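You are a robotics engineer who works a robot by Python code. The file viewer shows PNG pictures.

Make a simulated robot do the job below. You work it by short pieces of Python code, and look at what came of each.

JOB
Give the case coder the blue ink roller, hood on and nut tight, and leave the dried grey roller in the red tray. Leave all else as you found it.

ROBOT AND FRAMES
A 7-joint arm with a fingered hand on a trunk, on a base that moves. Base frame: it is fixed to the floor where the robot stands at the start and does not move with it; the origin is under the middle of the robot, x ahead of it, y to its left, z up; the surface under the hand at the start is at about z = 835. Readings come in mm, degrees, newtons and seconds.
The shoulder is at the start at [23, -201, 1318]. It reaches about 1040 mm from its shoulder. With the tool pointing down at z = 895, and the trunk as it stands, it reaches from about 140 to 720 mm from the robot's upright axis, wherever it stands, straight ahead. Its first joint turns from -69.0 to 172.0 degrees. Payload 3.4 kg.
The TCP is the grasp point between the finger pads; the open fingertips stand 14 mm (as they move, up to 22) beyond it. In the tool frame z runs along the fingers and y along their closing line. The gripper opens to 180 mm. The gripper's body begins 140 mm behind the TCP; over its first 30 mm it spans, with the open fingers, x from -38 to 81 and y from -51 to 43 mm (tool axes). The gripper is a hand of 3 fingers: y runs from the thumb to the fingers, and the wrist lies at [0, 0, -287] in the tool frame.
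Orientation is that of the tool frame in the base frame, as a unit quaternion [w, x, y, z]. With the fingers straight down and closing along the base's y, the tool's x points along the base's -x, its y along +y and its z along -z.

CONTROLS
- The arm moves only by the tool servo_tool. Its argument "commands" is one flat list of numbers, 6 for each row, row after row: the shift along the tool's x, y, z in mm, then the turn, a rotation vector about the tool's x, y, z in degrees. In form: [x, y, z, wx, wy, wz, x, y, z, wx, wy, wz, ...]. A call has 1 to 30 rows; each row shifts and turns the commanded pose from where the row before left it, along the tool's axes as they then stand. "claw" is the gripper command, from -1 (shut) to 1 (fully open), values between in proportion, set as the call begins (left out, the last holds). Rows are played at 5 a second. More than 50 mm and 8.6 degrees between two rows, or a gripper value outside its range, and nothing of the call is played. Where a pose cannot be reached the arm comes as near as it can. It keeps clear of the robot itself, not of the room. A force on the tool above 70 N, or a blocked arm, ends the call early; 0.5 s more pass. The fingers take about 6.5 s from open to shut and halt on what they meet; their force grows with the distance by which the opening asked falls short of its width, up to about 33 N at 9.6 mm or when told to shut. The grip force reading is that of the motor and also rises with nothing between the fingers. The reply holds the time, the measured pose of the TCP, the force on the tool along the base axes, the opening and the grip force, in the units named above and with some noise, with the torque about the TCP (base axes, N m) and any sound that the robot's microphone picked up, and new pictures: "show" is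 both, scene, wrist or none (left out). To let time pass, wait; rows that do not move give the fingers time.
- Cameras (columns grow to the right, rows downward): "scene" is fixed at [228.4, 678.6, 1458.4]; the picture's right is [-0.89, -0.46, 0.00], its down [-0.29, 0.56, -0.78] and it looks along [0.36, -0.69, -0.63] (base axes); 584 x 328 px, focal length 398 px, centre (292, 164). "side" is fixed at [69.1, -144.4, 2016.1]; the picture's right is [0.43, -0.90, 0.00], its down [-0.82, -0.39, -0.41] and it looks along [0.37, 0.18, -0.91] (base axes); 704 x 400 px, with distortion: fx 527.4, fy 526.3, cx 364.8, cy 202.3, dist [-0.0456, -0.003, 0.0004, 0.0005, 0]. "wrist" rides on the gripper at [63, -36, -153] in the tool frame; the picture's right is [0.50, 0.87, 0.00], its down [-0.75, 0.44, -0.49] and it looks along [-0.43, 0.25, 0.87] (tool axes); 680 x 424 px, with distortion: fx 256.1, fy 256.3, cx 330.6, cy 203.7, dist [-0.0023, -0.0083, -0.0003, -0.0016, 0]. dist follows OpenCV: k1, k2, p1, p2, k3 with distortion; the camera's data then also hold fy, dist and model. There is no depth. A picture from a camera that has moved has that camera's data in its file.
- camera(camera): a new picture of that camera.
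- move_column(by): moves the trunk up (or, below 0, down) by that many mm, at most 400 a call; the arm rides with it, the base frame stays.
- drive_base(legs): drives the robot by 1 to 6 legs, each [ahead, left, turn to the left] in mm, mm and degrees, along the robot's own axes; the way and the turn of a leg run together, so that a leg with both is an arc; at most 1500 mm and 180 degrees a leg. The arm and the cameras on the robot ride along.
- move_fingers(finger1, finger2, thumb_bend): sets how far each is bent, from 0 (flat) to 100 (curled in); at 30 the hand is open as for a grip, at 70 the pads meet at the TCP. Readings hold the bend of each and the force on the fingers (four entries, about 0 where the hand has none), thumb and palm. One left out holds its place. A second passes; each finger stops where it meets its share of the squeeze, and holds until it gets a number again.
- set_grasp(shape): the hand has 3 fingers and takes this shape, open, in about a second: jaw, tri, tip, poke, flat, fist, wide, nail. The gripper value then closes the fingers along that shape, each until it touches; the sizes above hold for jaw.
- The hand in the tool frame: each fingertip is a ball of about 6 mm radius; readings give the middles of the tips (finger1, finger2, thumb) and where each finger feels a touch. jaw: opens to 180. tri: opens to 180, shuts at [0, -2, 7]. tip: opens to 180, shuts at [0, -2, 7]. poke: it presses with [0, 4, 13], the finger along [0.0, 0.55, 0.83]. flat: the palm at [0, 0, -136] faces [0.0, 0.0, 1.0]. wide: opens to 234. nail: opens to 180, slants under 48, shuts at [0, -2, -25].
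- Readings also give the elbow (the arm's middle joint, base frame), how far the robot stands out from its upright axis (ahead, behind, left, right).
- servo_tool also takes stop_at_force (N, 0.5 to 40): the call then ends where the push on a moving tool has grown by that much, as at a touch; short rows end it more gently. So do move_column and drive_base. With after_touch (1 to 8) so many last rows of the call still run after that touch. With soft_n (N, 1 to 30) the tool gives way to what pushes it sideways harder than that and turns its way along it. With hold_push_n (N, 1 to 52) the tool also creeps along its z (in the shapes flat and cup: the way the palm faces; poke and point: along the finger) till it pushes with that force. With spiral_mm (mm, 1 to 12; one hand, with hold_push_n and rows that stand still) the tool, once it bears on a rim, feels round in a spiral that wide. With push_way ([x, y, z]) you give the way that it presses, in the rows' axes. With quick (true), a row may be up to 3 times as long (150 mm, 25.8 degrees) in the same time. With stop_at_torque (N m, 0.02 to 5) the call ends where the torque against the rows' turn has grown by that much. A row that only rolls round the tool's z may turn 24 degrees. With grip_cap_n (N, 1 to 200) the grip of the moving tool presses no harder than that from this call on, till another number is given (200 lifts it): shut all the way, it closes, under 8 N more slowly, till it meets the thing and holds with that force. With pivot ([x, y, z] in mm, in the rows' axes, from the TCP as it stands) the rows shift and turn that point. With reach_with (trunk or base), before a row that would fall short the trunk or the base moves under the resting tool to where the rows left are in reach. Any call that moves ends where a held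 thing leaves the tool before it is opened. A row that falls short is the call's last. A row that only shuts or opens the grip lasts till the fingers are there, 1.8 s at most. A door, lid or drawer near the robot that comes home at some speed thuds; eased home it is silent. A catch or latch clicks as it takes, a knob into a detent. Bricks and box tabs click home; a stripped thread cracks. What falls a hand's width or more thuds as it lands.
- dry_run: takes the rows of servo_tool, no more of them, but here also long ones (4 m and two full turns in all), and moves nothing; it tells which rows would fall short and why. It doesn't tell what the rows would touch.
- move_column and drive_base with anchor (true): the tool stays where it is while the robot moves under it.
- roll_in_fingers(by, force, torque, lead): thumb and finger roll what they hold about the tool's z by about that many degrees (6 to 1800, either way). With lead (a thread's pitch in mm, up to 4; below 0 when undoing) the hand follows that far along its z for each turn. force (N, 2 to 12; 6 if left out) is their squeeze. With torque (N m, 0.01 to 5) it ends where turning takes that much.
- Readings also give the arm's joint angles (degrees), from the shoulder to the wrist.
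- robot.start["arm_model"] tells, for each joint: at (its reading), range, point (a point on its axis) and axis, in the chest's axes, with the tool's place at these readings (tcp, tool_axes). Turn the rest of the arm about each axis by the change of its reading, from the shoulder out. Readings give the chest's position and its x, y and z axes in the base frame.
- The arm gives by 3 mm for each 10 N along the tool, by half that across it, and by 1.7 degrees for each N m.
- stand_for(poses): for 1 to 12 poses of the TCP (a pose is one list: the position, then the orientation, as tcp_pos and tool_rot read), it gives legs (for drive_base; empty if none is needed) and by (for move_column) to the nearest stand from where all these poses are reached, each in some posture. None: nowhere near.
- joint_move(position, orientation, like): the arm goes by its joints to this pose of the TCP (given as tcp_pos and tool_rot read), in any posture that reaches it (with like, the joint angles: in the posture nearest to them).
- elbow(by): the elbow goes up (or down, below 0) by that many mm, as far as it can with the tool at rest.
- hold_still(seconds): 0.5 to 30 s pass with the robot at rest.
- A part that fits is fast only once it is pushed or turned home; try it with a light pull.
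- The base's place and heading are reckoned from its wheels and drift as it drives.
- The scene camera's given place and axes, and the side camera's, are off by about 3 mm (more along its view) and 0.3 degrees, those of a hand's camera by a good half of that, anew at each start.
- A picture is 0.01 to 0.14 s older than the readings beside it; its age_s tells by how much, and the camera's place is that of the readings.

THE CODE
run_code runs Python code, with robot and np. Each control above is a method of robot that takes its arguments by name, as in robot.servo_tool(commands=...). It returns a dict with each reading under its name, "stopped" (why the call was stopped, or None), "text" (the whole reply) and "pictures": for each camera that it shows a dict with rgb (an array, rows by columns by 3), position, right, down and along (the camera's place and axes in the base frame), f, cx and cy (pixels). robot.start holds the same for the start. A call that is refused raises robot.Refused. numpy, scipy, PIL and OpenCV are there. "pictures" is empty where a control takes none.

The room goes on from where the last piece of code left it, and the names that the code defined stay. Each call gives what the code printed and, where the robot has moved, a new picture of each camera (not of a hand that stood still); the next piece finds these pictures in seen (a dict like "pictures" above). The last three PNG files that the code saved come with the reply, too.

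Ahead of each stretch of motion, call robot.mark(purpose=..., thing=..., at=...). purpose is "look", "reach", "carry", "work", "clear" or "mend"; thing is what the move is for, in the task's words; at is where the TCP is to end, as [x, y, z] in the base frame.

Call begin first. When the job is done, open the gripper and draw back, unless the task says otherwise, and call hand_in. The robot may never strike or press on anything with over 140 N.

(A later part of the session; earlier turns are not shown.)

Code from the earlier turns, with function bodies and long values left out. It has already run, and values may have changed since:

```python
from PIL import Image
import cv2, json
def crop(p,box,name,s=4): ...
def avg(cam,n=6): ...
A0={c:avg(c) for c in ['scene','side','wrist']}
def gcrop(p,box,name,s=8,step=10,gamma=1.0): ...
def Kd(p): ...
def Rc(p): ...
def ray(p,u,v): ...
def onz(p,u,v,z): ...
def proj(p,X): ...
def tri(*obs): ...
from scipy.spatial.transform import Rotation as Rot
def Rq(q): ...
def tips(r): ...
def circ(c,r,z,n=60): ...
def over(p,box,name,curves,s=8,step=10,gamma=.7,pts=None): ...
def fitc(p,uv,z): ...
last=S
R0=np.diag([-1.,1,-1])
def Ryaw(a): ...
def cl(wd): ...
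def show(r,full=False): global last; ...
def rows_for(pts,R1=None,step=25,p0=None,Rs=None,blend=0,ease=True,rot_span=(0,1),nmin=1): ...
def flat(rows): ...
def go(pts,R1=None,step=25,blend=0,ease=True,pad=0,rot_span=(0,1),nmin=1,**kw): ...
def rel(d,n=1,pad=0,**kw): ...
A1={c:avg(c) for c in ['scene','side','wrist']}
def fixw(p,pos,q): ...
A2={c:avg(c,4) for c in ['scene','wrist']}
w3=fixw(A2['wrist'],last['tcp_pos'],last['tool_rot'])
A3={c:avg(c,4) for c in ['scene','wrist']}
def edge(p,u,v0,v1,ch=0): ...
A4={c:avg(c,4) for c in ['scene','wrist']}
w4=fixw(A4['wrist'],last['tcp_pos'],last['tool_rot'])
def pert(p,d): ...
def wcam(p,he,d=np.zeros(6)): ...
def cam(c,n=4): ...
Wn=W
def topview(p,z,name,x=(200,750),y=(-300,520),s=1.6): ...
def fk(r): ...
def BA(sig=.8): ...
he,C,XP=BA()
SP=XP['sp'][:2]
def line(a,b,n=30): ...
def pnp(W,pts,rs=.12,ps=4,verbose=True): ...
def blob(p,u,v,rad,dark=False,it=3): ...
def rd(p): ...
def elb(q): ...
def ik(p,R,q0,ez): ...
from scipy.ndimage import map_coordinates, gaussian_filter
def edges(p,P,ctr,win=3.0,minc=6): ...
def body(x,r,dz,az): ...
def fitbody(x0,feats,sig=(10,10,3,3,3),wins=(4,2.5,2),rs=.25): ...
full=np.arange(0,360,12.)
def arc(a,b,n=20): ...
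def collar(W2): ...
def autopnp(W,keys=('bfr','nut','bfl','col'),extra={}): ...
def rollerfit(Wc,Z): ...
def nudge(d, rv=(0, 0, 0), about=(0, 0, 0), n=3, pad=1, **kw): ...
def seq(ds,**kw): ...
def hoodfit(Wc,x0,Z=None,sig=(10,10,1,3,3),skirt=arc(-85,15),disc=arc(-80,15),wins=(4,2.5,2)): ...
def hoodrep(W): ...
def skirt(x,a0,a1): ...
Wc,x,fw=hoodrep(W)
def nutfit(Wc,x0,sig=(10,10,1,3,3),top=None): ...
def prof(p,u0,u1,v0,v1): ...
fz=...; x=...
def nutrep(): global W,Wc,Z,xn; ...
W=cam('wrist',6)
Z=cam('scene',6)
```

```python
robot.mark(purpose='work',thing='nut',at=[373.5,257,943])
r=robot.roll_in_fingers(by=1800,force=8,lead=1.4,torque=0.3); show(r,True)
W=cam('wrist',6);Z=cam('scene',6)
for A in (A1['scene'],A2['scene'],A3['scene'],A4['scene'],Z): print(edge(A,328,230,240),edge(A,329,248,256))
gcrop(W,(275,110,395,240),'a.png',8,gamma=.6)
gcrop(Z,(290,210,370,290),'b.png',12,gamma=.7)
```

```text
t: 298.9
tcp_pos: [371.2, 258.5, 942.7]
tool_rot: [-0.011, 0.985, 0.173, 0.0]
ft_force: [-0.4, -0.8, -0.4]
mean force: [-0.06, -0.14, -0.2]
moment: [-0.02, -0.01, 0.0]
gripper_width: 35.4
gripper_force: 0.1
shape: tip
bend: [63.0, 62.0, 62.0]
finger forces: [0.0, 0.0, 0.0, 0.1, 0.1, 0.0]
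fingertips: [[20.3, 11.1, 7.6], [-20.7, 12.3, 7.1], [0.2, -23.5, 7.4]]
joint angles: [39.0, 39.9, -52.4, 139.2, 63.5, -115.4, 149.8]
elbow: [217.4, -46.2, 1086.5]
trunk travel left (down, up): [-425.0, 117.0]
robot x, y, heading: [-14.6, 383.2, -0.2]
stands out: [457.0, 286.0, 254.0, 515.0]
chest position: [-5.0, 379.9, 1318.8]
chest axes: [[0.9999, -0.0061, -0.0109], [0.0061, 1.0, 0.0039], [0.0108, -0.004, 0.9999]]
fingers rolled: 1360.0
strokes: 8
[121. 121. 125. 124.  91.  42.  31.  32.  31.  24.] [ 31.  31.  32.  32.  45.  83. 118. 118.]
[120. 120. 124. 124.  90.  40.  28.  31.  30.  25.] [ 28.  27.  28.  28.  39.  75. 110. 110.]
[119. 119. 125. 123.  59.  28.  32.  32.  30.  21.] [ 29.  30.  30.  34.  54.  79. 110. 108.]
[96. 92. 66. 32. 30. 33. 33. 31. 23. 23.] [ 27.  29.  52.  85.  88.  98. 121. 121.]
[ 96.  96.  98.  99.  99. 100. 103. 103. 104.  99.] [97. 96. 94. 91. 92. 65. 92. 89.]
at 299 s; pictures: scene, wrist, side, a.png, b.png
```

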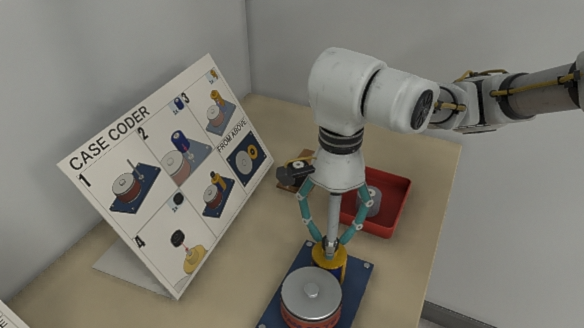

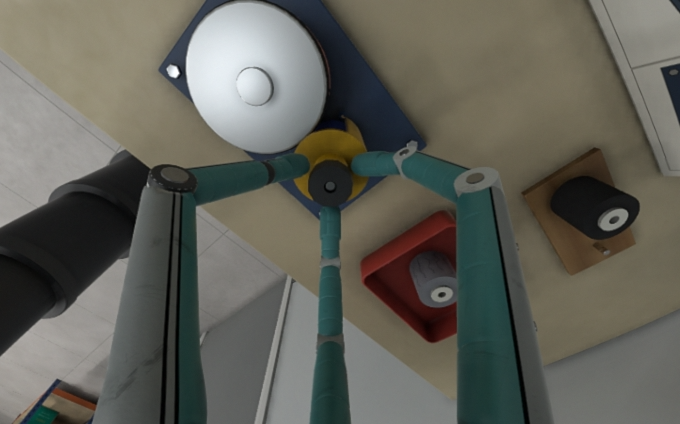

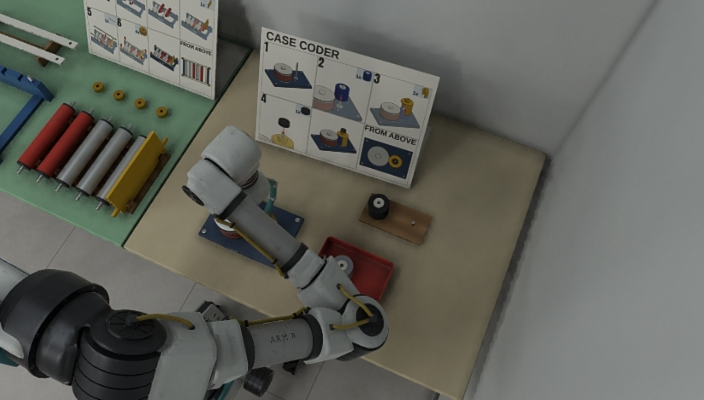

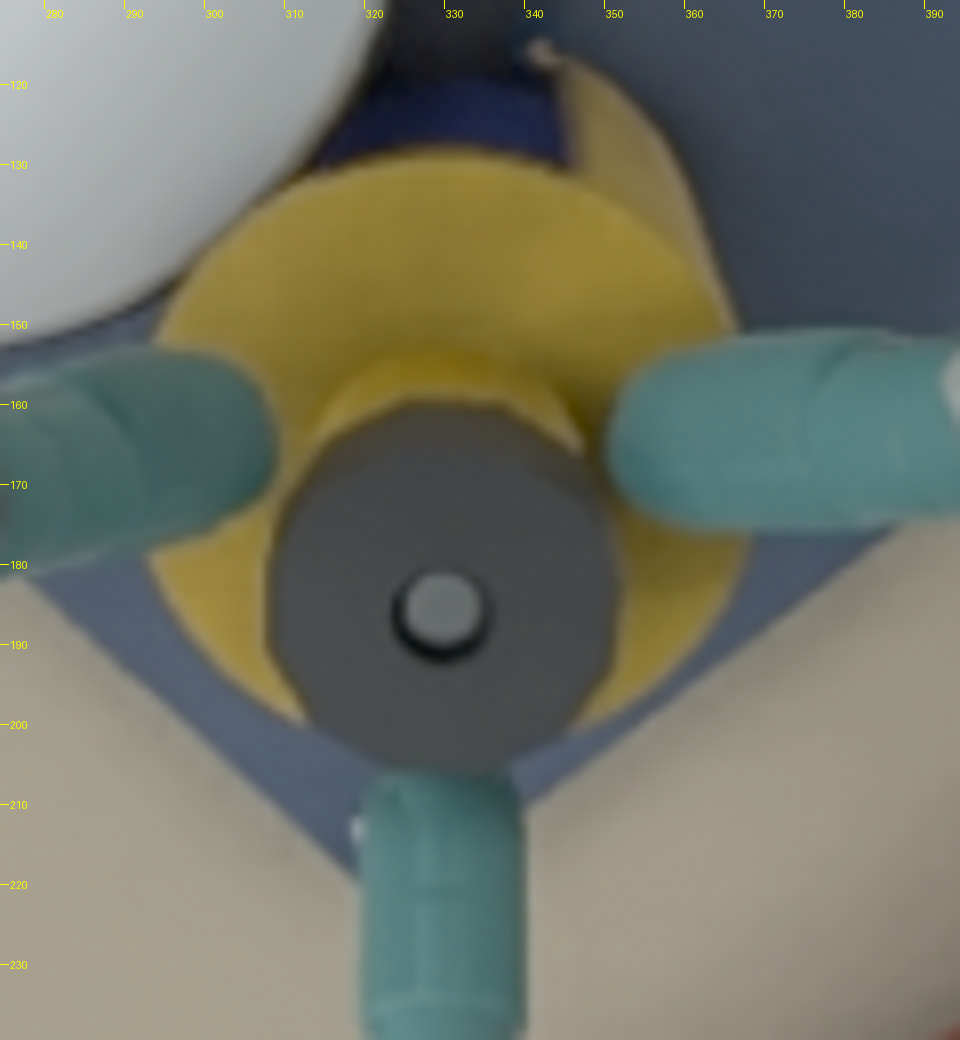

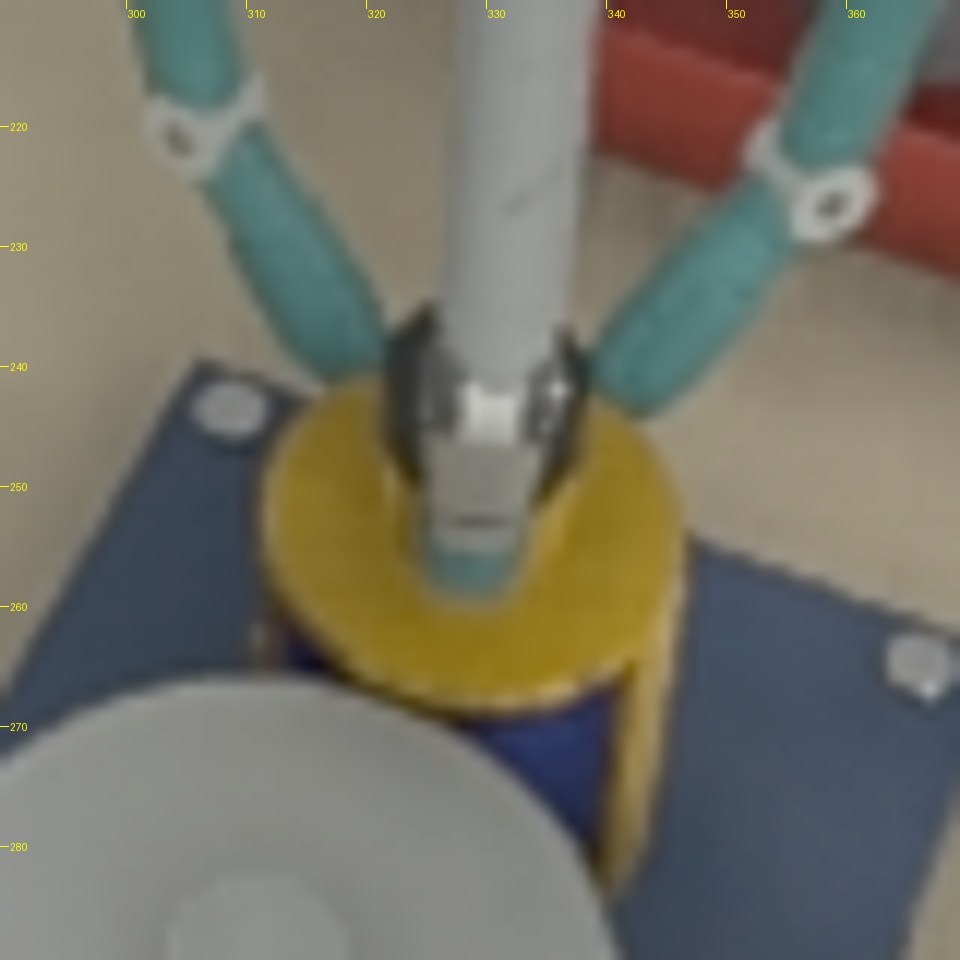

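```python
def nutang(p):
    c=blob(p,330,186,8,False,1) if False else None
    z=p['tcp'][2]+1.0; x=fitbody(np.r_[onz(p,330,186.5,z),0,0],[(p,14.6,0,np.arange(0,360,5.))],sig=(5,5,.3,.01,.01),wins=(3,2))
    az=np.arange(0,360,2.); e,n,ok=edges(p,body(x,14.6,0,az),None,1.8,20)
    X=np.array([onz(p,u,v,x[2]) for u,v in e])[:,:2]-x[:2]; rr=np.linalg.norm(X,axis=1); a=np.arctan2(X[:,1],X[:,0])
    ok&=np.abs(rr-np.median(rr[ok]))<.6
    A=np.c_[np.ones(len(a)),np.cos(a),np.sin(a),np.cos(2*a),np.sin(2*a),np.cos(12*a),np.sin(12*a)]
    k=np.linalg.lstsq(A[ok],rr[ok],rcond=None)[0]; print('corner az mod 30:',round(np.degrees(np.arctan2(k[6],k[5]))/12%30,1),'amp',np.hypot(k[5],k[6]).round(2),ok.sum())
nutang(C['w3']); nutang(W)
r=robot.elbow(by=200); show(r); print(r['elbow'],r['joint angles'])
r=robot.roll_in_fingers(by=360,force=8,lead=1.4,torque=0.3); show(r,True)
W=cam('wrist',6);Z=cam('scene',6); nutang(W)
gcrop(W,(275,110,395,240),'a.png',8,gamma=.6)
gcrop(Z,(290,210,370,290),'b.png',12,gamma=.7)
```

```text
fit [373.93 256.84 943.92   0.     0.  ] dr {14.6: 0.17} rms 0.73 59
corner az mod 30: 2.4 amp 0.16 82
fit [370.26 257.3  943.72  -0.    -0.  ] dr {14.6: 0.21} rms 0.94 59
corner az mod 30: 1.8 amp 0.19 87
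t 300.9 stop None | pos [372.5, 259.6, 942.3] rot [-0.0, 1.79, -160.07] F [0.2, -0.1, 1.1] M [0.01, 0.01, 0.0] w 34.3 g 0.1 ff [0.0, 0.1, 0.1, 0.0, 0.0, 0.0] tips [[20.3, 11.1, 7.6], [-20.7, 12.3, 7.1], [0.0, -23.5, 8.3]] {}
[275.3, -93.4, 1281.9] [84.1, 50.3, -101.0, 139.9, 75.2, -82.1, 160.7]
t: 337.4
tcp_pos: [374.7, 263.3, 940.2]
tool_rot: [-0.011, 0.402, 0.915, 0.014]
ft_force: [0.3, 0.3, 0.1]
mean force: [0.65, -0.21, 0.63]
moment: [0.0, -0.03, 0.02]
gripper_width: 32.5
gripper_force: 0.0
shape: tip
bend: [66.0, 65.0, 61.0]
finger forces: [0.2, 0.3, 0.0, 0.0, 0.0, 0.0]
fingertips: [[14.0, 7.7, 5.7], [-11.8, 13.3, 7.2], [0.2, -24.4, 5.7]]
touch: [-, [-7.6, 10.2, 6.4], -]
joint angles: [70.6, 50.1, -86.9, 139.1, 72.9, -90.0, 45.6]
elbow: [266.0, -94.9, 1231.9]
trunk travel left (down, up): [-425.0, 117.0]
robot x, y, heading: [-14.6, 383.2, -0.2]
stands out: [455.0, 286.0, 254.0, 551.0]
chest position: [-4.7, 379.4, 1319.1]
chest axes: [[0.9999, -0.006, -0.011], [0.0061, 1.0, 0.0043], [0.011, -0.0043, 0.9999]]
fingers rolled: 247.0
strokes: 5
stopped: the twist at the wrist rose to the torque asked for
fit [375.7  263.82 941.18  -0.     0.  ] dr {14.6: -0.14} rms 1.8 30
corner az mod 30: 25.4 amp 0.12 16
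at 337 s; pictures: scene, wrist, side, a.png, b.png
```

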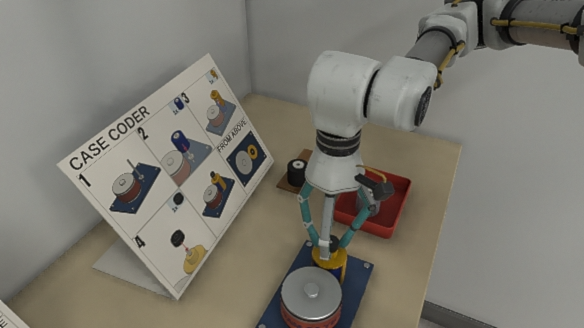

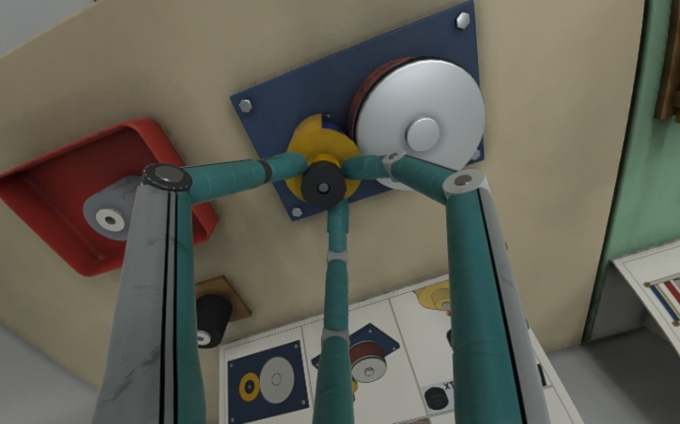

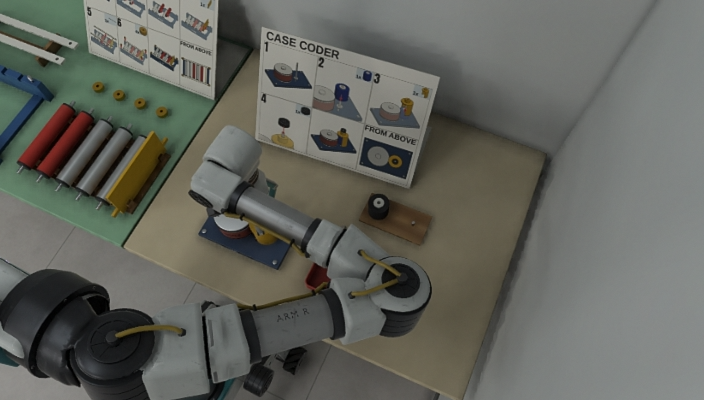

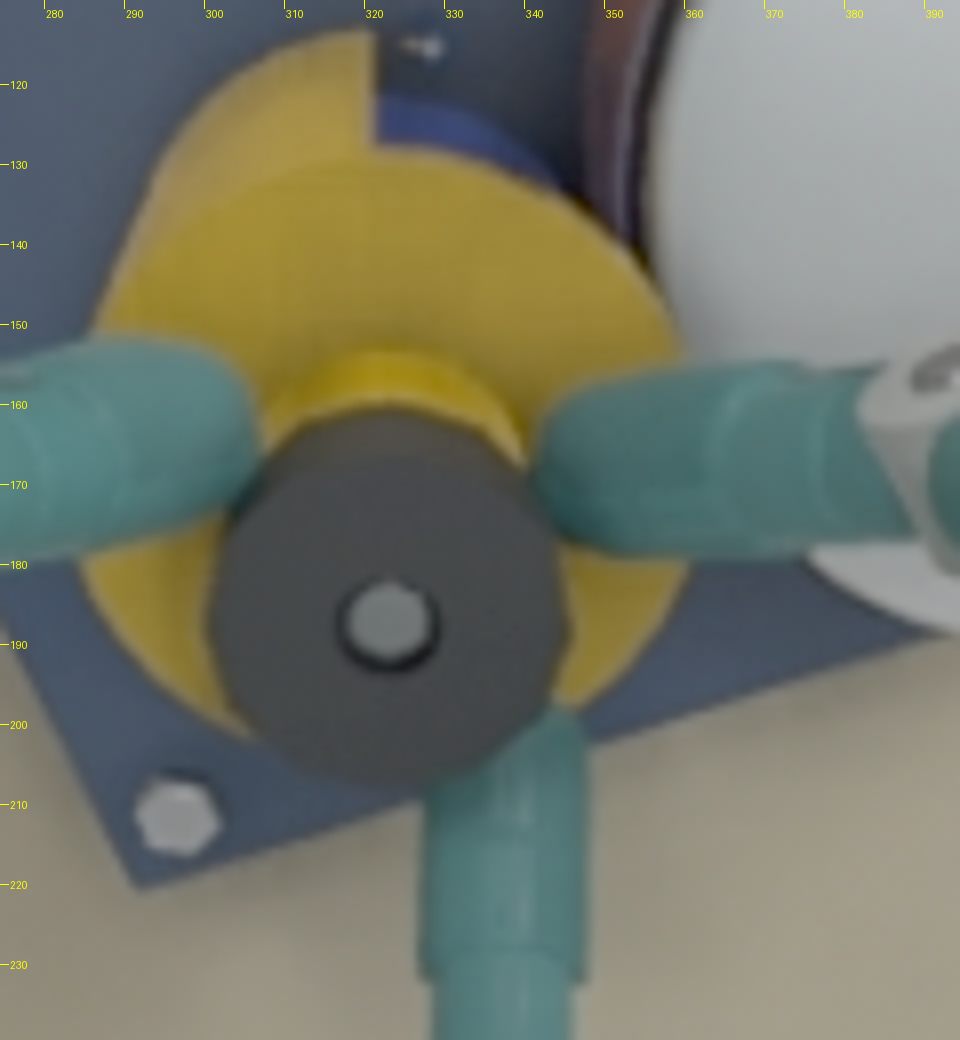

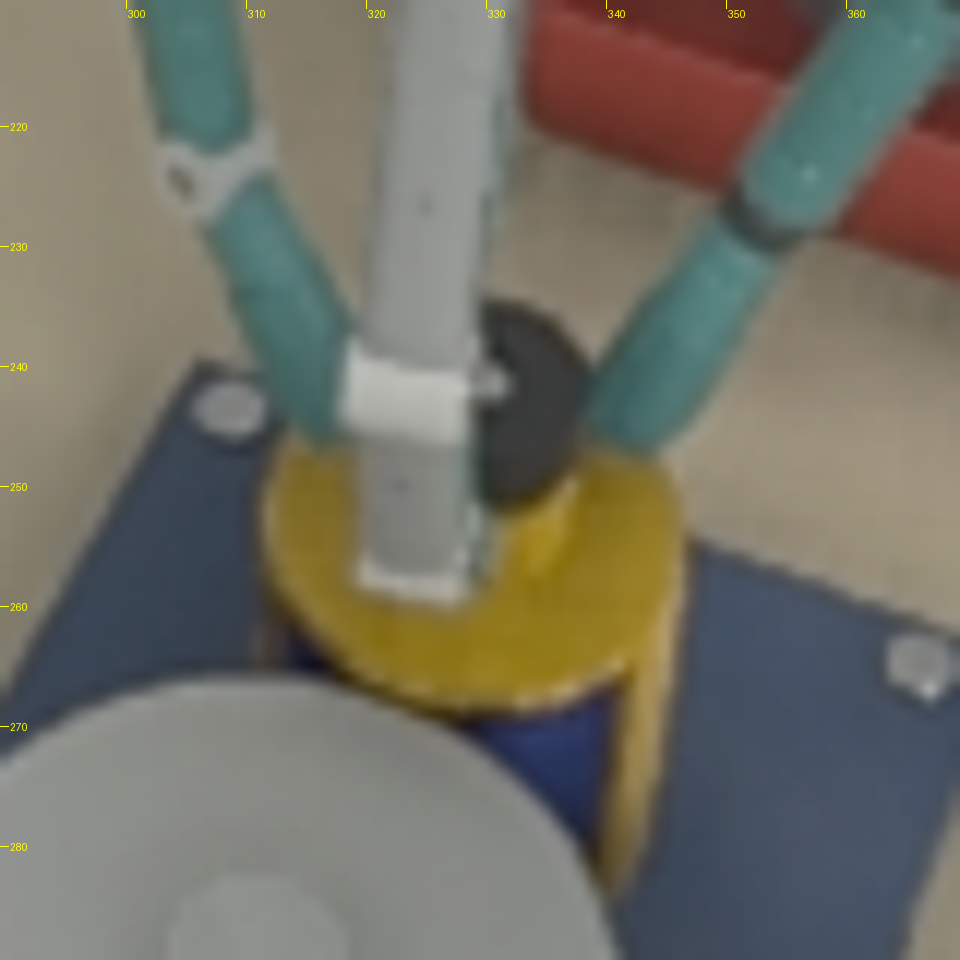

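```python
def depth(p,u,v):
    z=943.1; o=onz(p,u,v,z)
    xs=fitbody(np.r_[o,0,0],[(p,3.2,0,np.arange(0,360,8.))],sig=(5,5,.01,.01,.01),wins=(1.0,.9,.8))
    g=p['rgb'].astype(float).mean(2); us,vs=proj(p,xs[:3])[0]
    t=np.arange(-9,9.01,.5); pr=np.mean([map_coordinates(g,[vs+t,np.full(len(t),us+d)],order=3) for d in (-1,0,1)],0)
    base=np.r_[pr[:3],pr[-3:]].mean(); print((us,vs),'dark area near/far',np.clip(1-pr[t<0]/base,0,None).sum().round(2)/2,np.clip(1-pr[t>0]/base,0,None).sum().round(2)/2)
    return Image.fromarray((255*(cv2.getRectSubPix(p['rgb'],(56,76),(float(us),float(vs-8)))/255.)**.6).astype(np.uint8)).resize((448,608),Image.BICUBIC)
w1t=wcam(fixw(A3['wrist'],[373.4,255.2,943.2],[0,0.004,1,-0.003]),he)
ims=[depth(C['w3'],328.7,185.7),depth(w1t,331.2,184.6),depth(W,323,187.1)]
im=Image.new('RGB',(448*3,608)); [im.paste(a,(448*i,0)) for i,a in enumerate(ims)]; im.save('a.png')
def nutang(p,u,v):
    z=944.3; x=fitbody(np.r_[onz(p,u,v,z),0,0],[(p,14.6,0,np.arange(0,360,5.))],sig=(5,5,.3,.01,.01),wins=(2,1.5))
    az=np.arange(0,360,2.); e,n,ok=edges(p,body(x,14.6,0,az),None,1.8,20)
    X=np.array([onz(p,u,v,x[2]) for u,v in e])[:,:2]-x[:2]; rr=np.linalg.norm(X,axis=1); a=np.arctan2(X[:,1],X[:,0])
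    ok&=np.abs(rr-np.median(rr[ok]))<.6
    A=np.c_[np.ones(len(a)),np.cos(a),np.sin(a),np.cos(2*a),np.sin(2*a),np.cos(12*a),np.sin(12*a)]
    k=np.linalg.lstsq(A[ok],rr[ok],rcond=None)[0]; print('corner az mod 30:',round(np.degrees(np.arctan2(k[6],k[5]))/12%30,1),'amp',np.hypot(k[5],k[6]).round(2),ok.sum()); return x
x=nutang(W,323,187.6); Wt1=W
for A in (A1['scene'],A3['scene'],Z): print(edge(A,331,230,240),edge(A,332,230,240))
print(Rq(last['tool_rot']))
```

```text
fit [373.6  256.69 943.1    0.    -0.  ] dr {3.2: -0.11} rms 0.16 51
(np.float64(328.7055576298945), np.float64(185.8682074885423)) dark area near/far 0.345 1.76
fit [373.29 256.38 943.1    0.    -0.  ] dr {3.2: -0.19} rms 0.3 51
(np.float64(331.3636842138644), np.float64(184.63821476126222)) dark area near/far 0.0 2.45
fit [374.2  258.87 943.1   -0.     0.  ] dr {3.2: -0.1} rms 0.16 51
(np.float64(323.1161750540171), np.float64(187.16173529801003)) dark area near/far 0.0 1.335
fit [374.33 258.79 944.32   0.    -0.  ] dr {14.6: 0.18} rms 0.57 61
corner az mod 30: 11.0 amp 0.18 76
[118. 119. 123. 124. 101.  46.  28.  32.  30.  21.] [118. 120. 123. 124. 112.  52.  28.  32.  32.  25.]
[114. 104.  85.  76.  38.  26.  30.  30.  25.  15.] [58. 52. 46. 43. 30. 26. 29. 30. 30. 17.]
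[ 95. 101. 103. 106.  88.  39.  25.  27.  24.  20.] [100. 103. 105. 108.  99.  46.  29.  32.  32.  25.]
[[-0.68  0.74 -0.01]
 [ 0.74  0.68  0.03]
 [ 0.03  0.02 -1.  ]]
at 337 s; pictures: a.png
```

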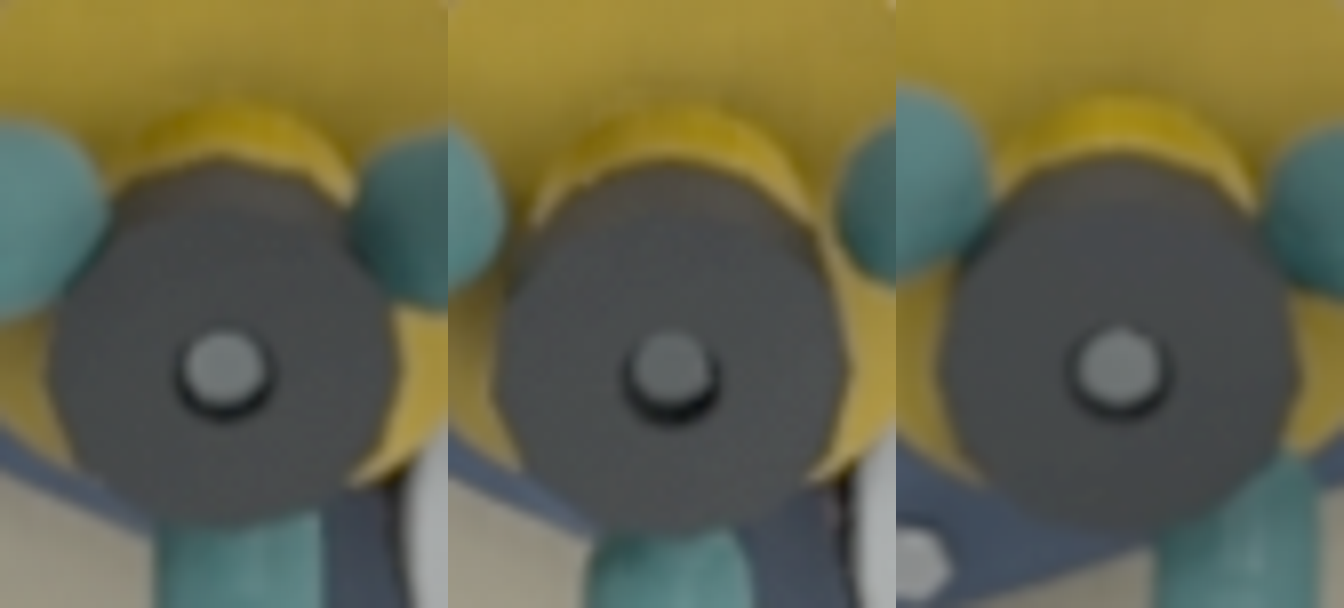

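```python
robot.mark(purpose='work',thing='nut',at=[373.5,258.8,943])
yaw=Rot.from_matrix(Rq(last['tool_rot'])@R0.T).as_rotvec(degrees=True)[2]; print(yaw)
r=go([[374.0,259.0,943.2]],Ryaw(yaw),step=2.5,claw=cl(38),pad=1)
W=cam('wrist',6); h=blob(W,330,185.5,5.2,False,4); print(h, onz(W,*h,W['tcp'][2]+.3)-W['tcp'])
gcrop(W,(275,110,395,240),'a.png',8,gamma=.6)
```

```text
-47.4308848518967
t 338.5 stop None | pos [372.9, 260.7, 941.3] rot [-0.12, 0.0, -47.44] F [0.3, -0.2, 0.6] M [0.01, -0.02, 0.02] w 37.5 g 0.1 ff [0.0, 0.0, 0.1, 0.0, 0.0, 0.1] tips [[21.8, 13.4, 6.6], [-22.5, 12.6, 7.4], [0.0, -24.6, 7.0]] {}
[328.56 184.91] [ 0.24 -0.87  0.3 ]
at 339 s; pictures: scene, wrist, side, a.png
```

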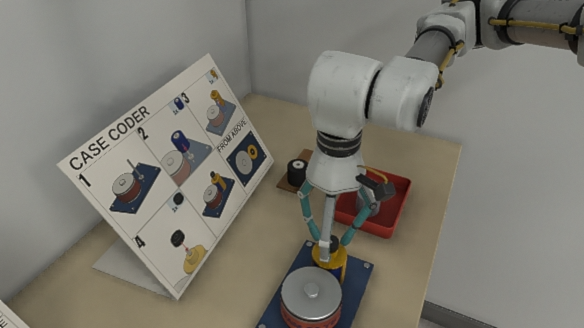

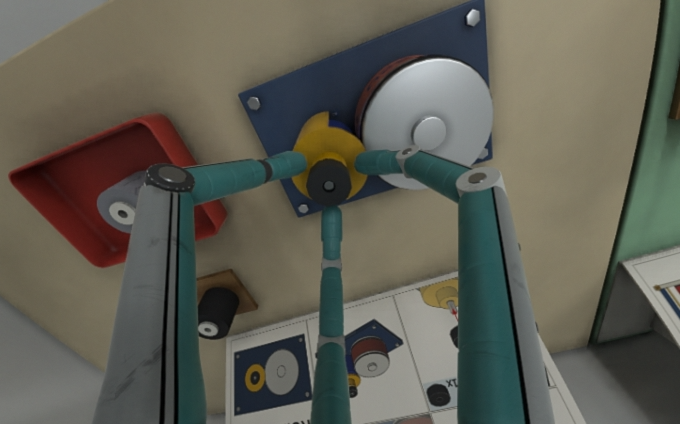

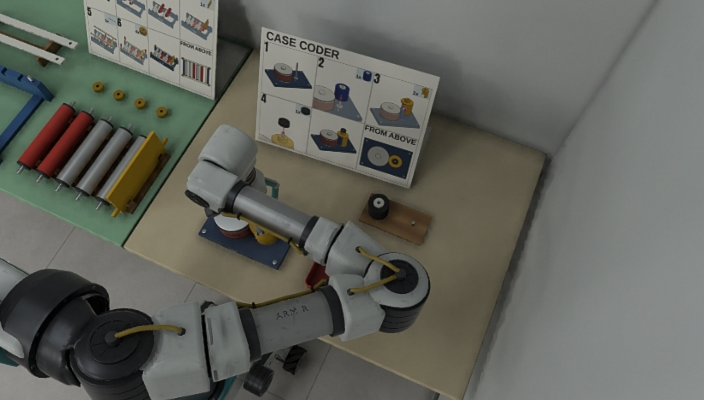

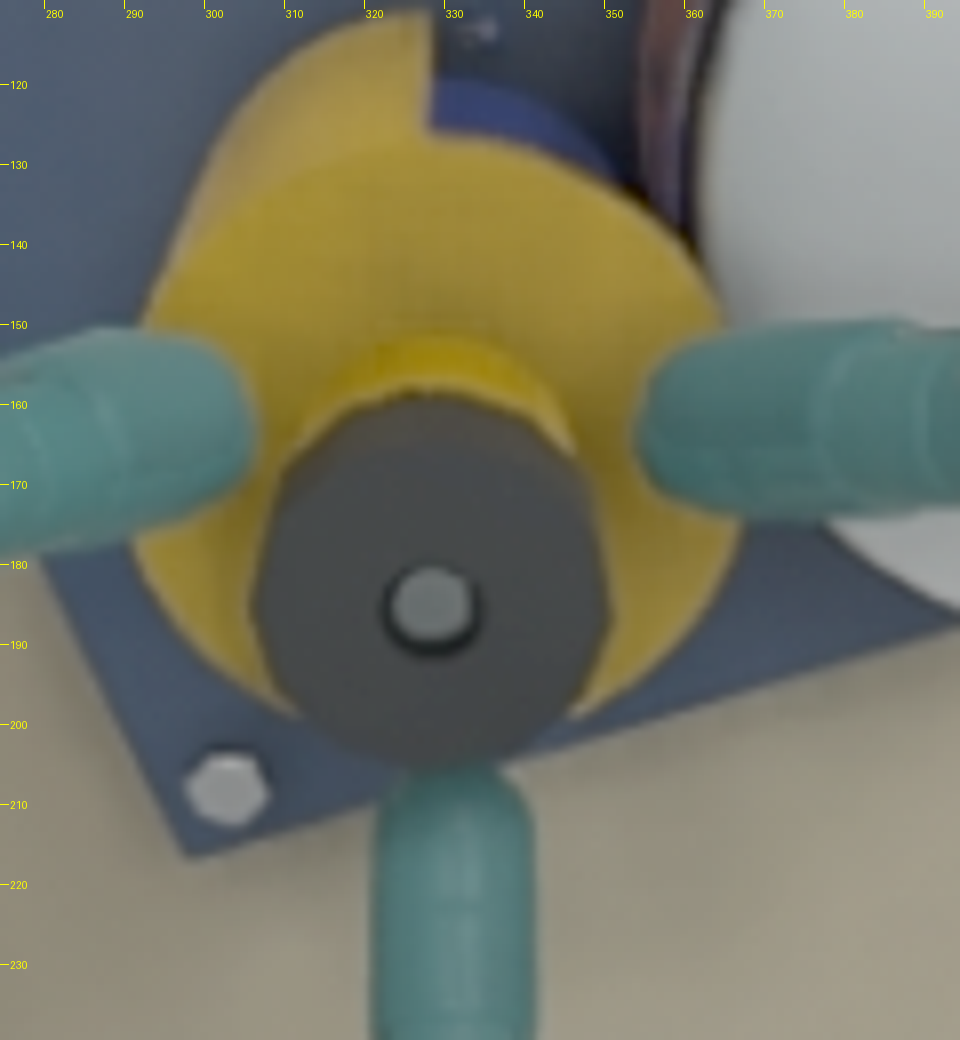

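```python
x=nutang(W,328.6,185.6)
r=robot.servo_tool(commands=[0]*6*4,claw=-1,grip_cap_n=28); show(r); print(r.get('mean force'))
piv=Rq(last['tool_rot']).T@np.array([.2,-.9,0])
r=robot.servo_tool(commands=[0,0,0,0,0,2.0]*25,stop_at_torque=0.3,pivot=[float(piv[0]),float(piv[1]),0.]); show(r); print(r['text'])
W=cam('wrist',6); h=blob(W,329,185.5,5.2,False,4); x=nutang(W,h[0],h[1]+.6)
gcrop(W,(275,110,395,240),'a.png',8,gamma=.6)
```

```text
fit [372.7  259.92 944.31  -0.    -0.  ] dr {14.6: 0.04} rms 0.75 53
corner az mod 30: 10.2 amp 0.16 73
t 341.1 stop None | pos [373.2, 260.6, 940.8] rot [-0.24, 0.12, -47.39] F [-1.4, -0.9, -0.1] M [-0.02, -0.01, 0.09] w 24.9 g 27.7 ff [23.4, 23.4, 0.1, 0.0, 28.9, 0.0] tips [[13.6, 8.6, 7.4], [-13.5, 9.7, 7.1], [0.0, -18.7, 5.5]] {'touch': [[12.0, 7.4, 7.8], [-12.4, 7.4, 7.3], [-0.2, -14.3, 6.5]]}
[-0.23, -1.03, 0.1]
t 343.8 stop stopped in row 8: the torque grew by the amount asked; the commanded pose is now the measured one | pos [375.3, 259.1, 941.7] rot [0.0, -0.12, -60.67] F [1.3, -2.0, -0.3] M [0.0, 0.05, 0.36] w 25.6 g 28.1 ff [26.3, 27.5, 0.0, 0.1, 33.4, 0.0] tips [[15.5, 6.0, 6.5], [-11.2, 9.2, 7.2], [0.6, -18.9, 6.4]] {'touch': [[13.0, 4.8, 6.7], [-10.0, 7.6, 7.0], [0.7, -15.4, 6.0]]}
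t: 343.8
tcp_pos: [375.3, 259.1, 941.7]
tool_rot: [0.001, 0.505, 0.863, 0.0]
ft_force: [1.3, -2.0, -0.3]
moment: [0.0, 0.05, 0.36]
gripper_width: 25.6
gripper_force: 28.1
shape: tip
bend: [66.0, 66.0, 63.0]
finger forces: [26.3, 27.5, 0.0, 0.1, 33.4, 0.0]
fingertips: [[15.5, 6.0, 6.5], [-11.2, 9.2, 7.2], [0.6, -18.9, 6.4]]
touch: [[13.0, 4.8, 6.7], [-10.0, 7.6, 7.0], [0.7, -15.4, 6.0]]
joint angles: [70.0, 49.3, -86.0, 139.4, 72.3, -92.7, 59.6]
elbow: [269.4, -88.5, 1224.2]
joints allow a turn about the tool's z of: [110.0, -230.0]
trunk travel left (down, up): [-425.0, 117.0]
robot x, y, heading: [-14.6, 383.1, -0.2]
stands out: [449.0, 287.0, 254.0, 548.0]
chest position: [-4.0, 378.0, 1319.7]
chest axes: [[0.9999, -0.006, -0.0115], [0.0061, 1.0, 0.0048], [0.0115, -0.0049, 0.9999]]
stopped in row 8: the torque grew by the amount asked; the commanded pose is now the measured one
fit [373.76 259.16 944.32  -0.    -0.  ] dr {14.6: 0.19} rms 0.81 58
corner az mod 30: 6.1 amp 0.15 100
at 344 s; pictures: scene, wrist, side, a.png
```

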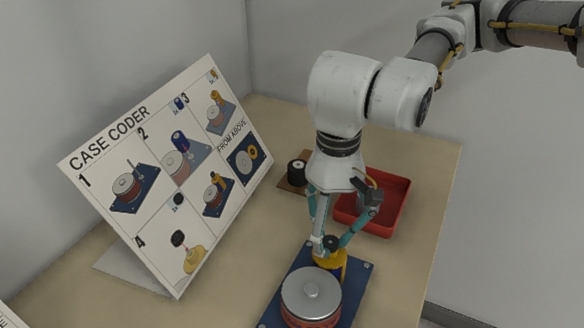

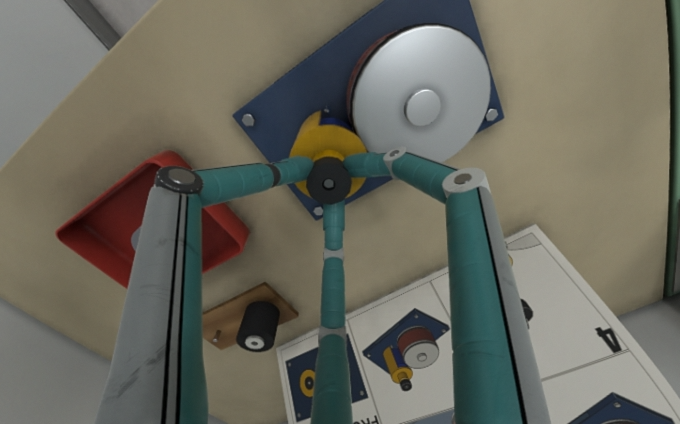

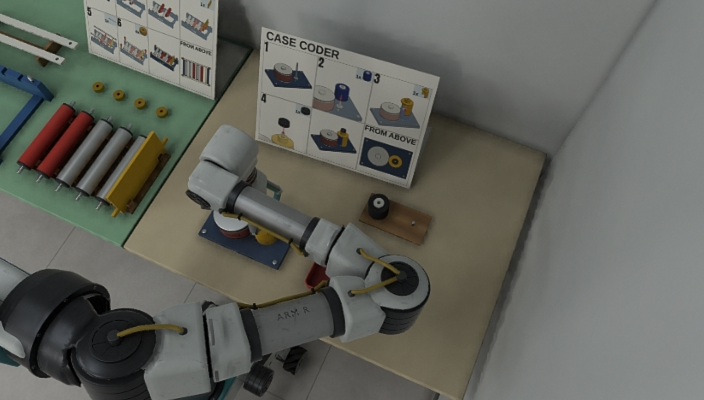

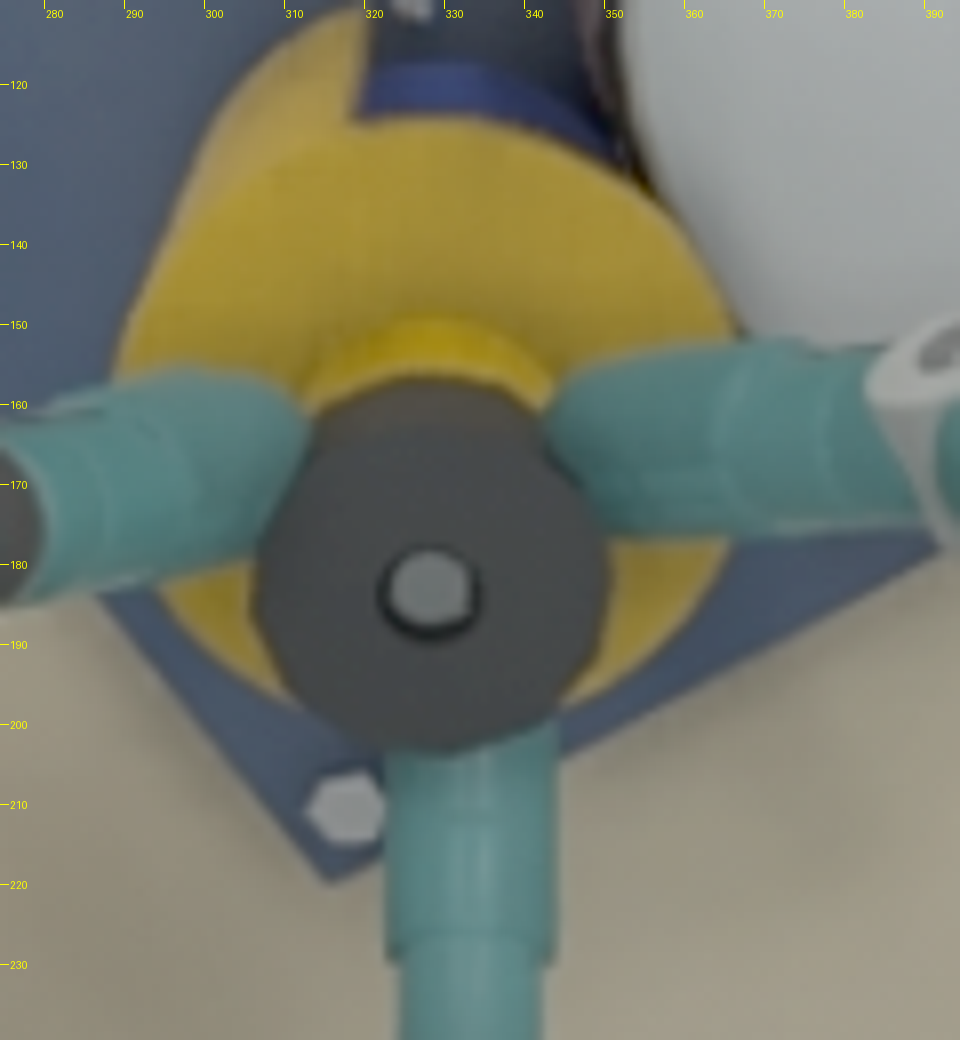

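```python
robot.mark(purpose='clear',thing='nut',at=[385,259,1060])
r=robot.servo_tool(commands=[0]*6,claw=cl(48)); show(r)
r=go([[375.3,259.1,1000],[385,259,1060]],step=22,blend=[25],claw=1.0,pad=4); print(r['text'])
W=cam('wrist',6);Z=cam('scene',8);D=cam('side',6)
a=gcrop(A0['scene'],(290,220,370,300),'t.png',8,gamma=.7); b=gcrop(Z,(290,220,370,300),'t.png',8,gamma=.7)
im=Image.new('RGB',(1280,640)); im.paste(a,(0,0)); im.paste(b,(640,0)); im.save('a.png')
a=gcrop(A1['side'],(190,20,510,330),'t.png',2,20,gamma=.7); b=gcrop(D,(190,20,510,330),'t.png',2,20,gamma=.7)
im=Image.new('RGB',(1280,620)); im.paste(a,(0,0)); im.paste(b,(640,0))
import os; os.remove('t.png'); im.save('b.png')
gcrop(W,(240,20,480,220),'c.png',5,gamma=.7)
for A in (A0['scene'],Z): print(edge(A,329,230,240),edge(A,331,230,240),edge(A,329,248,256))
print('black roller',blob(A0['scene'],297.7,163.8,7.5),blob(Z,297.7,163.8,7.5))
```

```text
t 345.4 stop None | pos [374.4, 260.5, 942.3] rot [-0.12, 0.0, -61.18] F [-0.6, 0.4, -0.2] M [0.0, -0.01, 0.01] w 47.5 g 0.0 ff [0.1, 0.1, 0.0, 0.0, 0.1, 0.0] tips [[26.2, 15.1, 6.9], [-26.2, 14.4, 6.6], [0.1, -30.8, 7.9]] {}
t 348.4 stop None | pos [384.9, 257.5, 1060.2] rot [-0.12, 0.0, -61.18] F [-0.3, 0.5, -0.6] M [0.0, 0.01, 0.01] w 179.5 g 0.1 ff [0.0, 0.0, 0.0, 0.0, 0.1, 0.0] tips [[83.9, 48.8, 7.1], [-84.6, 47.9, 8.5], [-0.5, -95.8, 7.5]] {}
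t: 348.4
tcp_pos: [384.9, 257.5, 1060.2]
tool_rot: [0.0, 0.509, 0.861, -0.001]
ft_force: [-0.3, 0.5, -0.6]
mean force: [0.23, 0.06, -0.11]
moment: [0.0, 0.01, 0.01]
gripper_width: 179.5
gripper_force: 0.1
shape: tip
bend: [30.0, 30.0, 30.0]
finger forces: [0.0, 0.0, 0.0, 0.0, 0.1, 0.0]
fingertips: [[83.9, 48.8, 7.1], [-84.6, 47.9, 8.5], [-0.5, -95.8, 7.5]]
joint angles: [81.7, 48.7, -74.6, 139.8, 92.9, -100.4, 61.5]
elbow: [283.3, -87.4, 1282.1]
joints allow a turn about the tool's z of: [110.0, -230.0]
trunk travel left (down, up): [-425.0, 117.0]
robot x, y, heading: [-14.6, 383.1, -0.2]
stands out: [487.0, 286.0, 254.0, 550.0]
chest position: [-4.6, 378.5, 1319.6]
chest axes: [[0.9999, -0.0061, -0.0111], [0.0061, 1.0, 0.0041], [0.0111, -0.0042, 0.9999]]
[110. 111. 112. 111.  69.  33.  30.  32.  28.  30.] [110. 111. 114. 113.  92.  43.  29.  32.  29.  22.] [ 32.  32.  32.  34.  49.  88. 120. 120.]
[117. 117. 121. 121.  81.  38.  33.  35.  33.  31.] [115. 116. 119. 120.  98.  47.  32.  34.  33.  25.] [ 32.  32.  32.  34.  49.  88. 123. 122.]
black roller [297.72 162.29] [301.38 165.43]
at 348 s; pictures: scene, wrist, side, a.png, b.png, c.png
```

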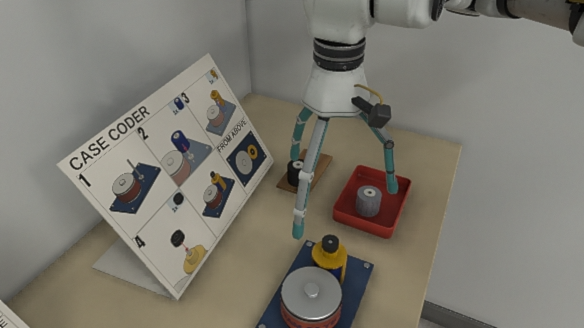

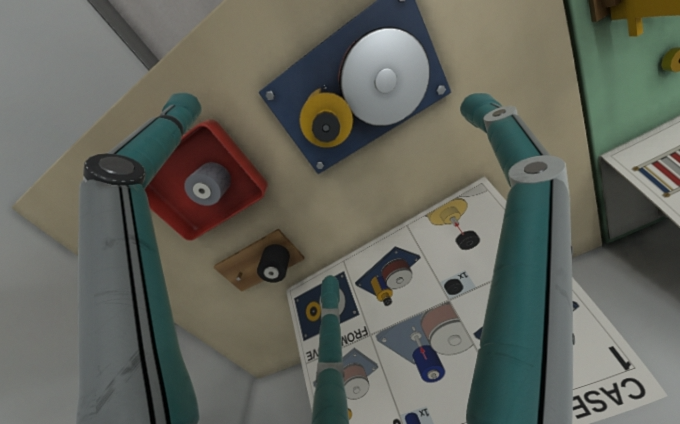

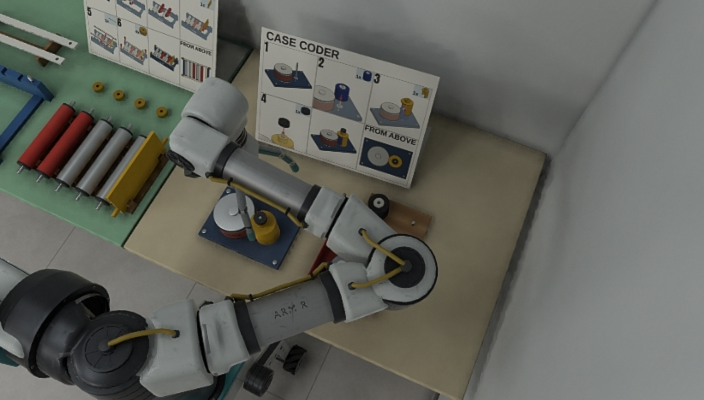

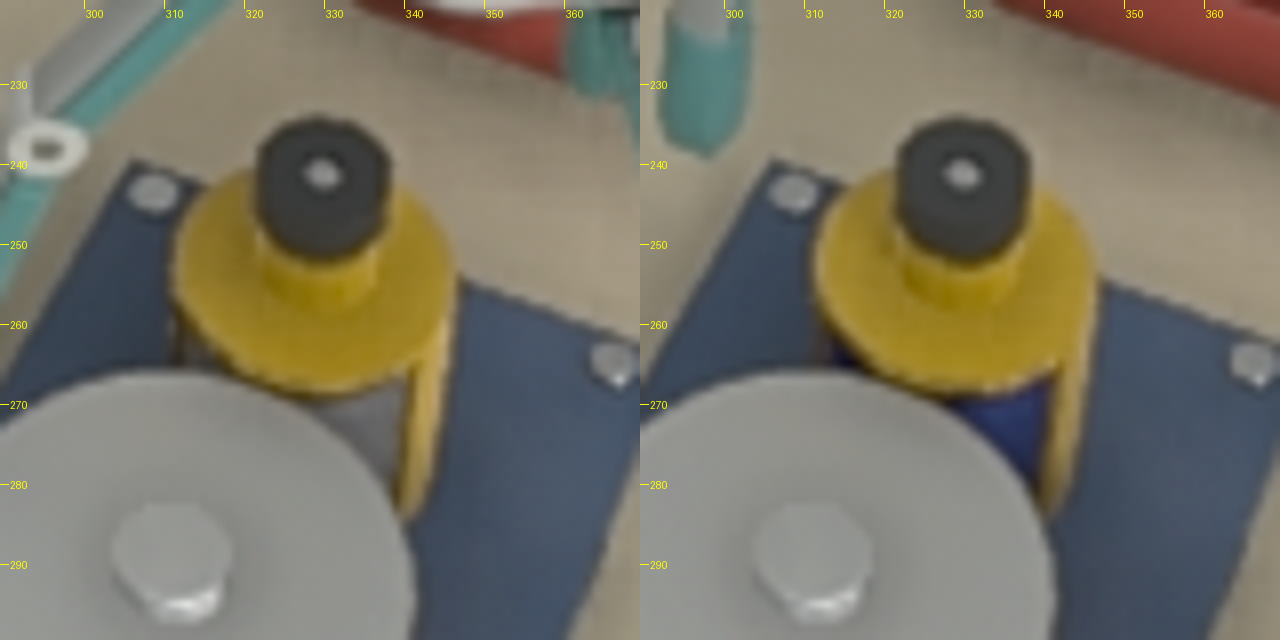

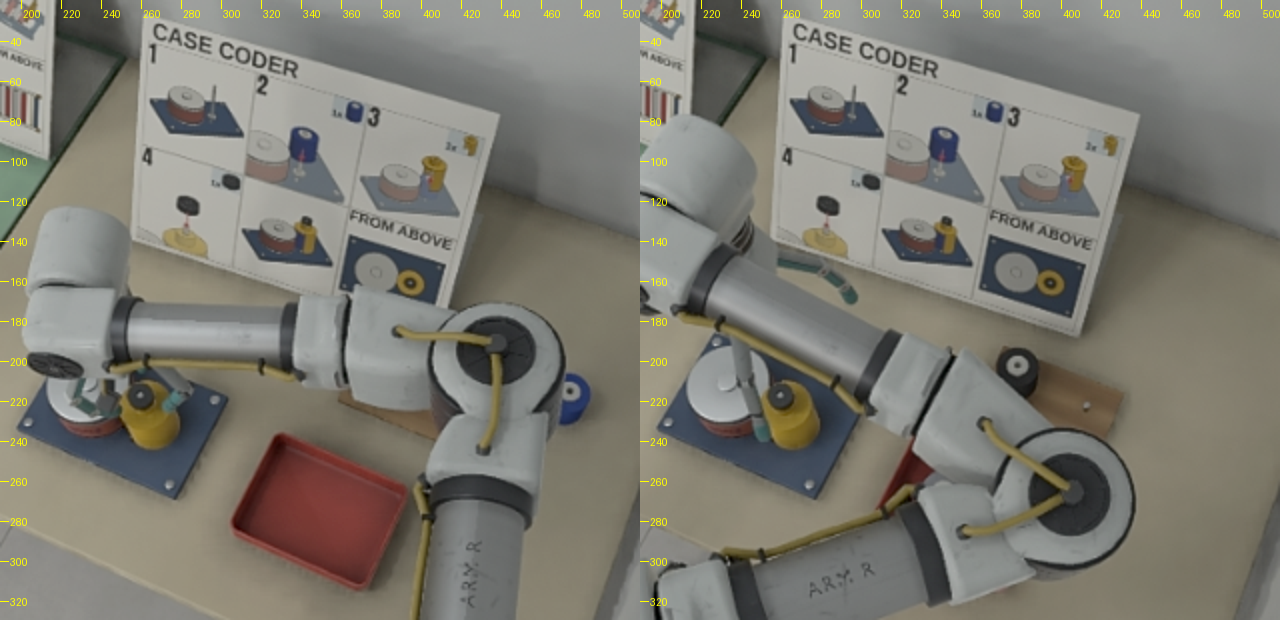

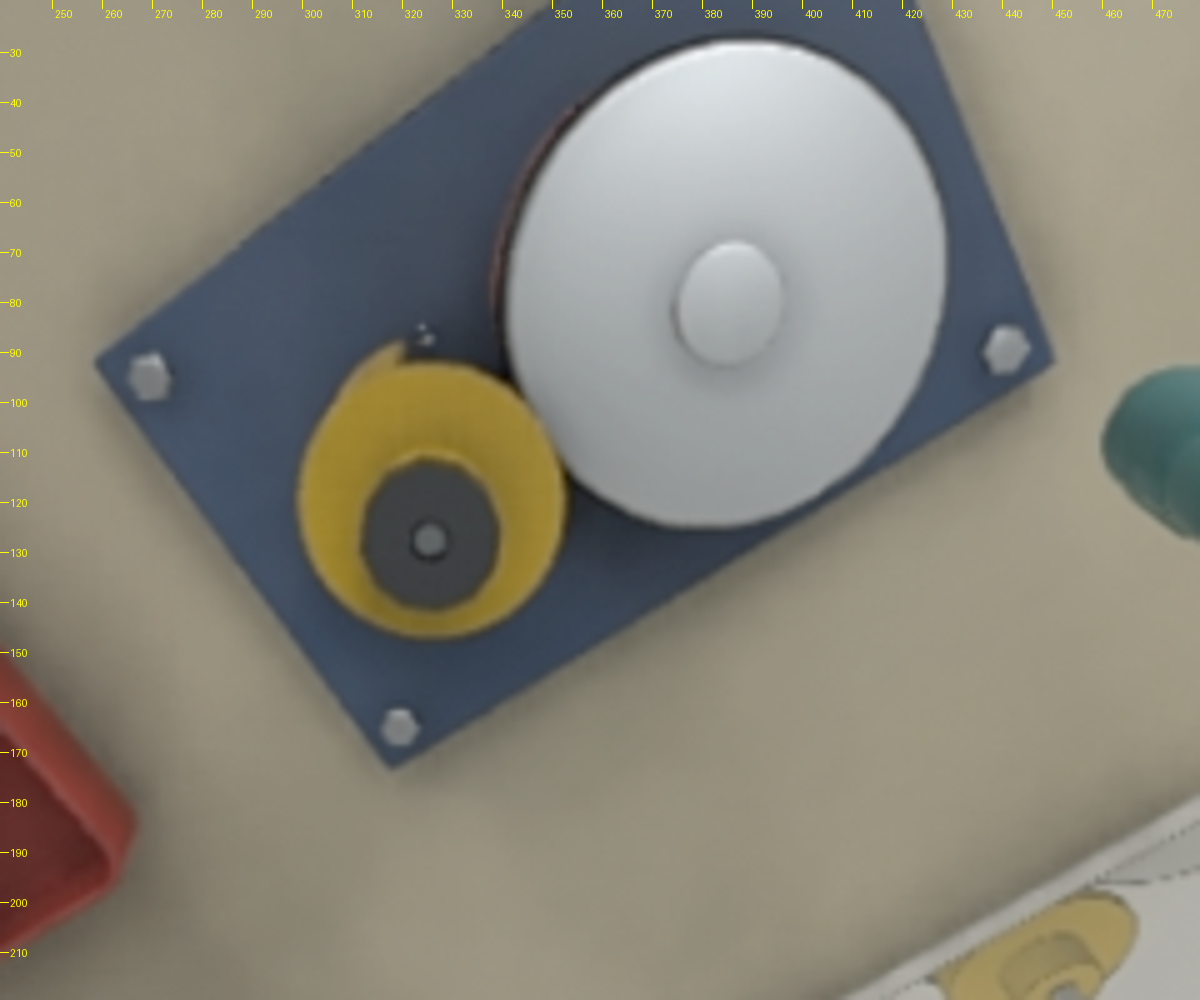

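Request:
hand_in()

```text
Handed in.
```

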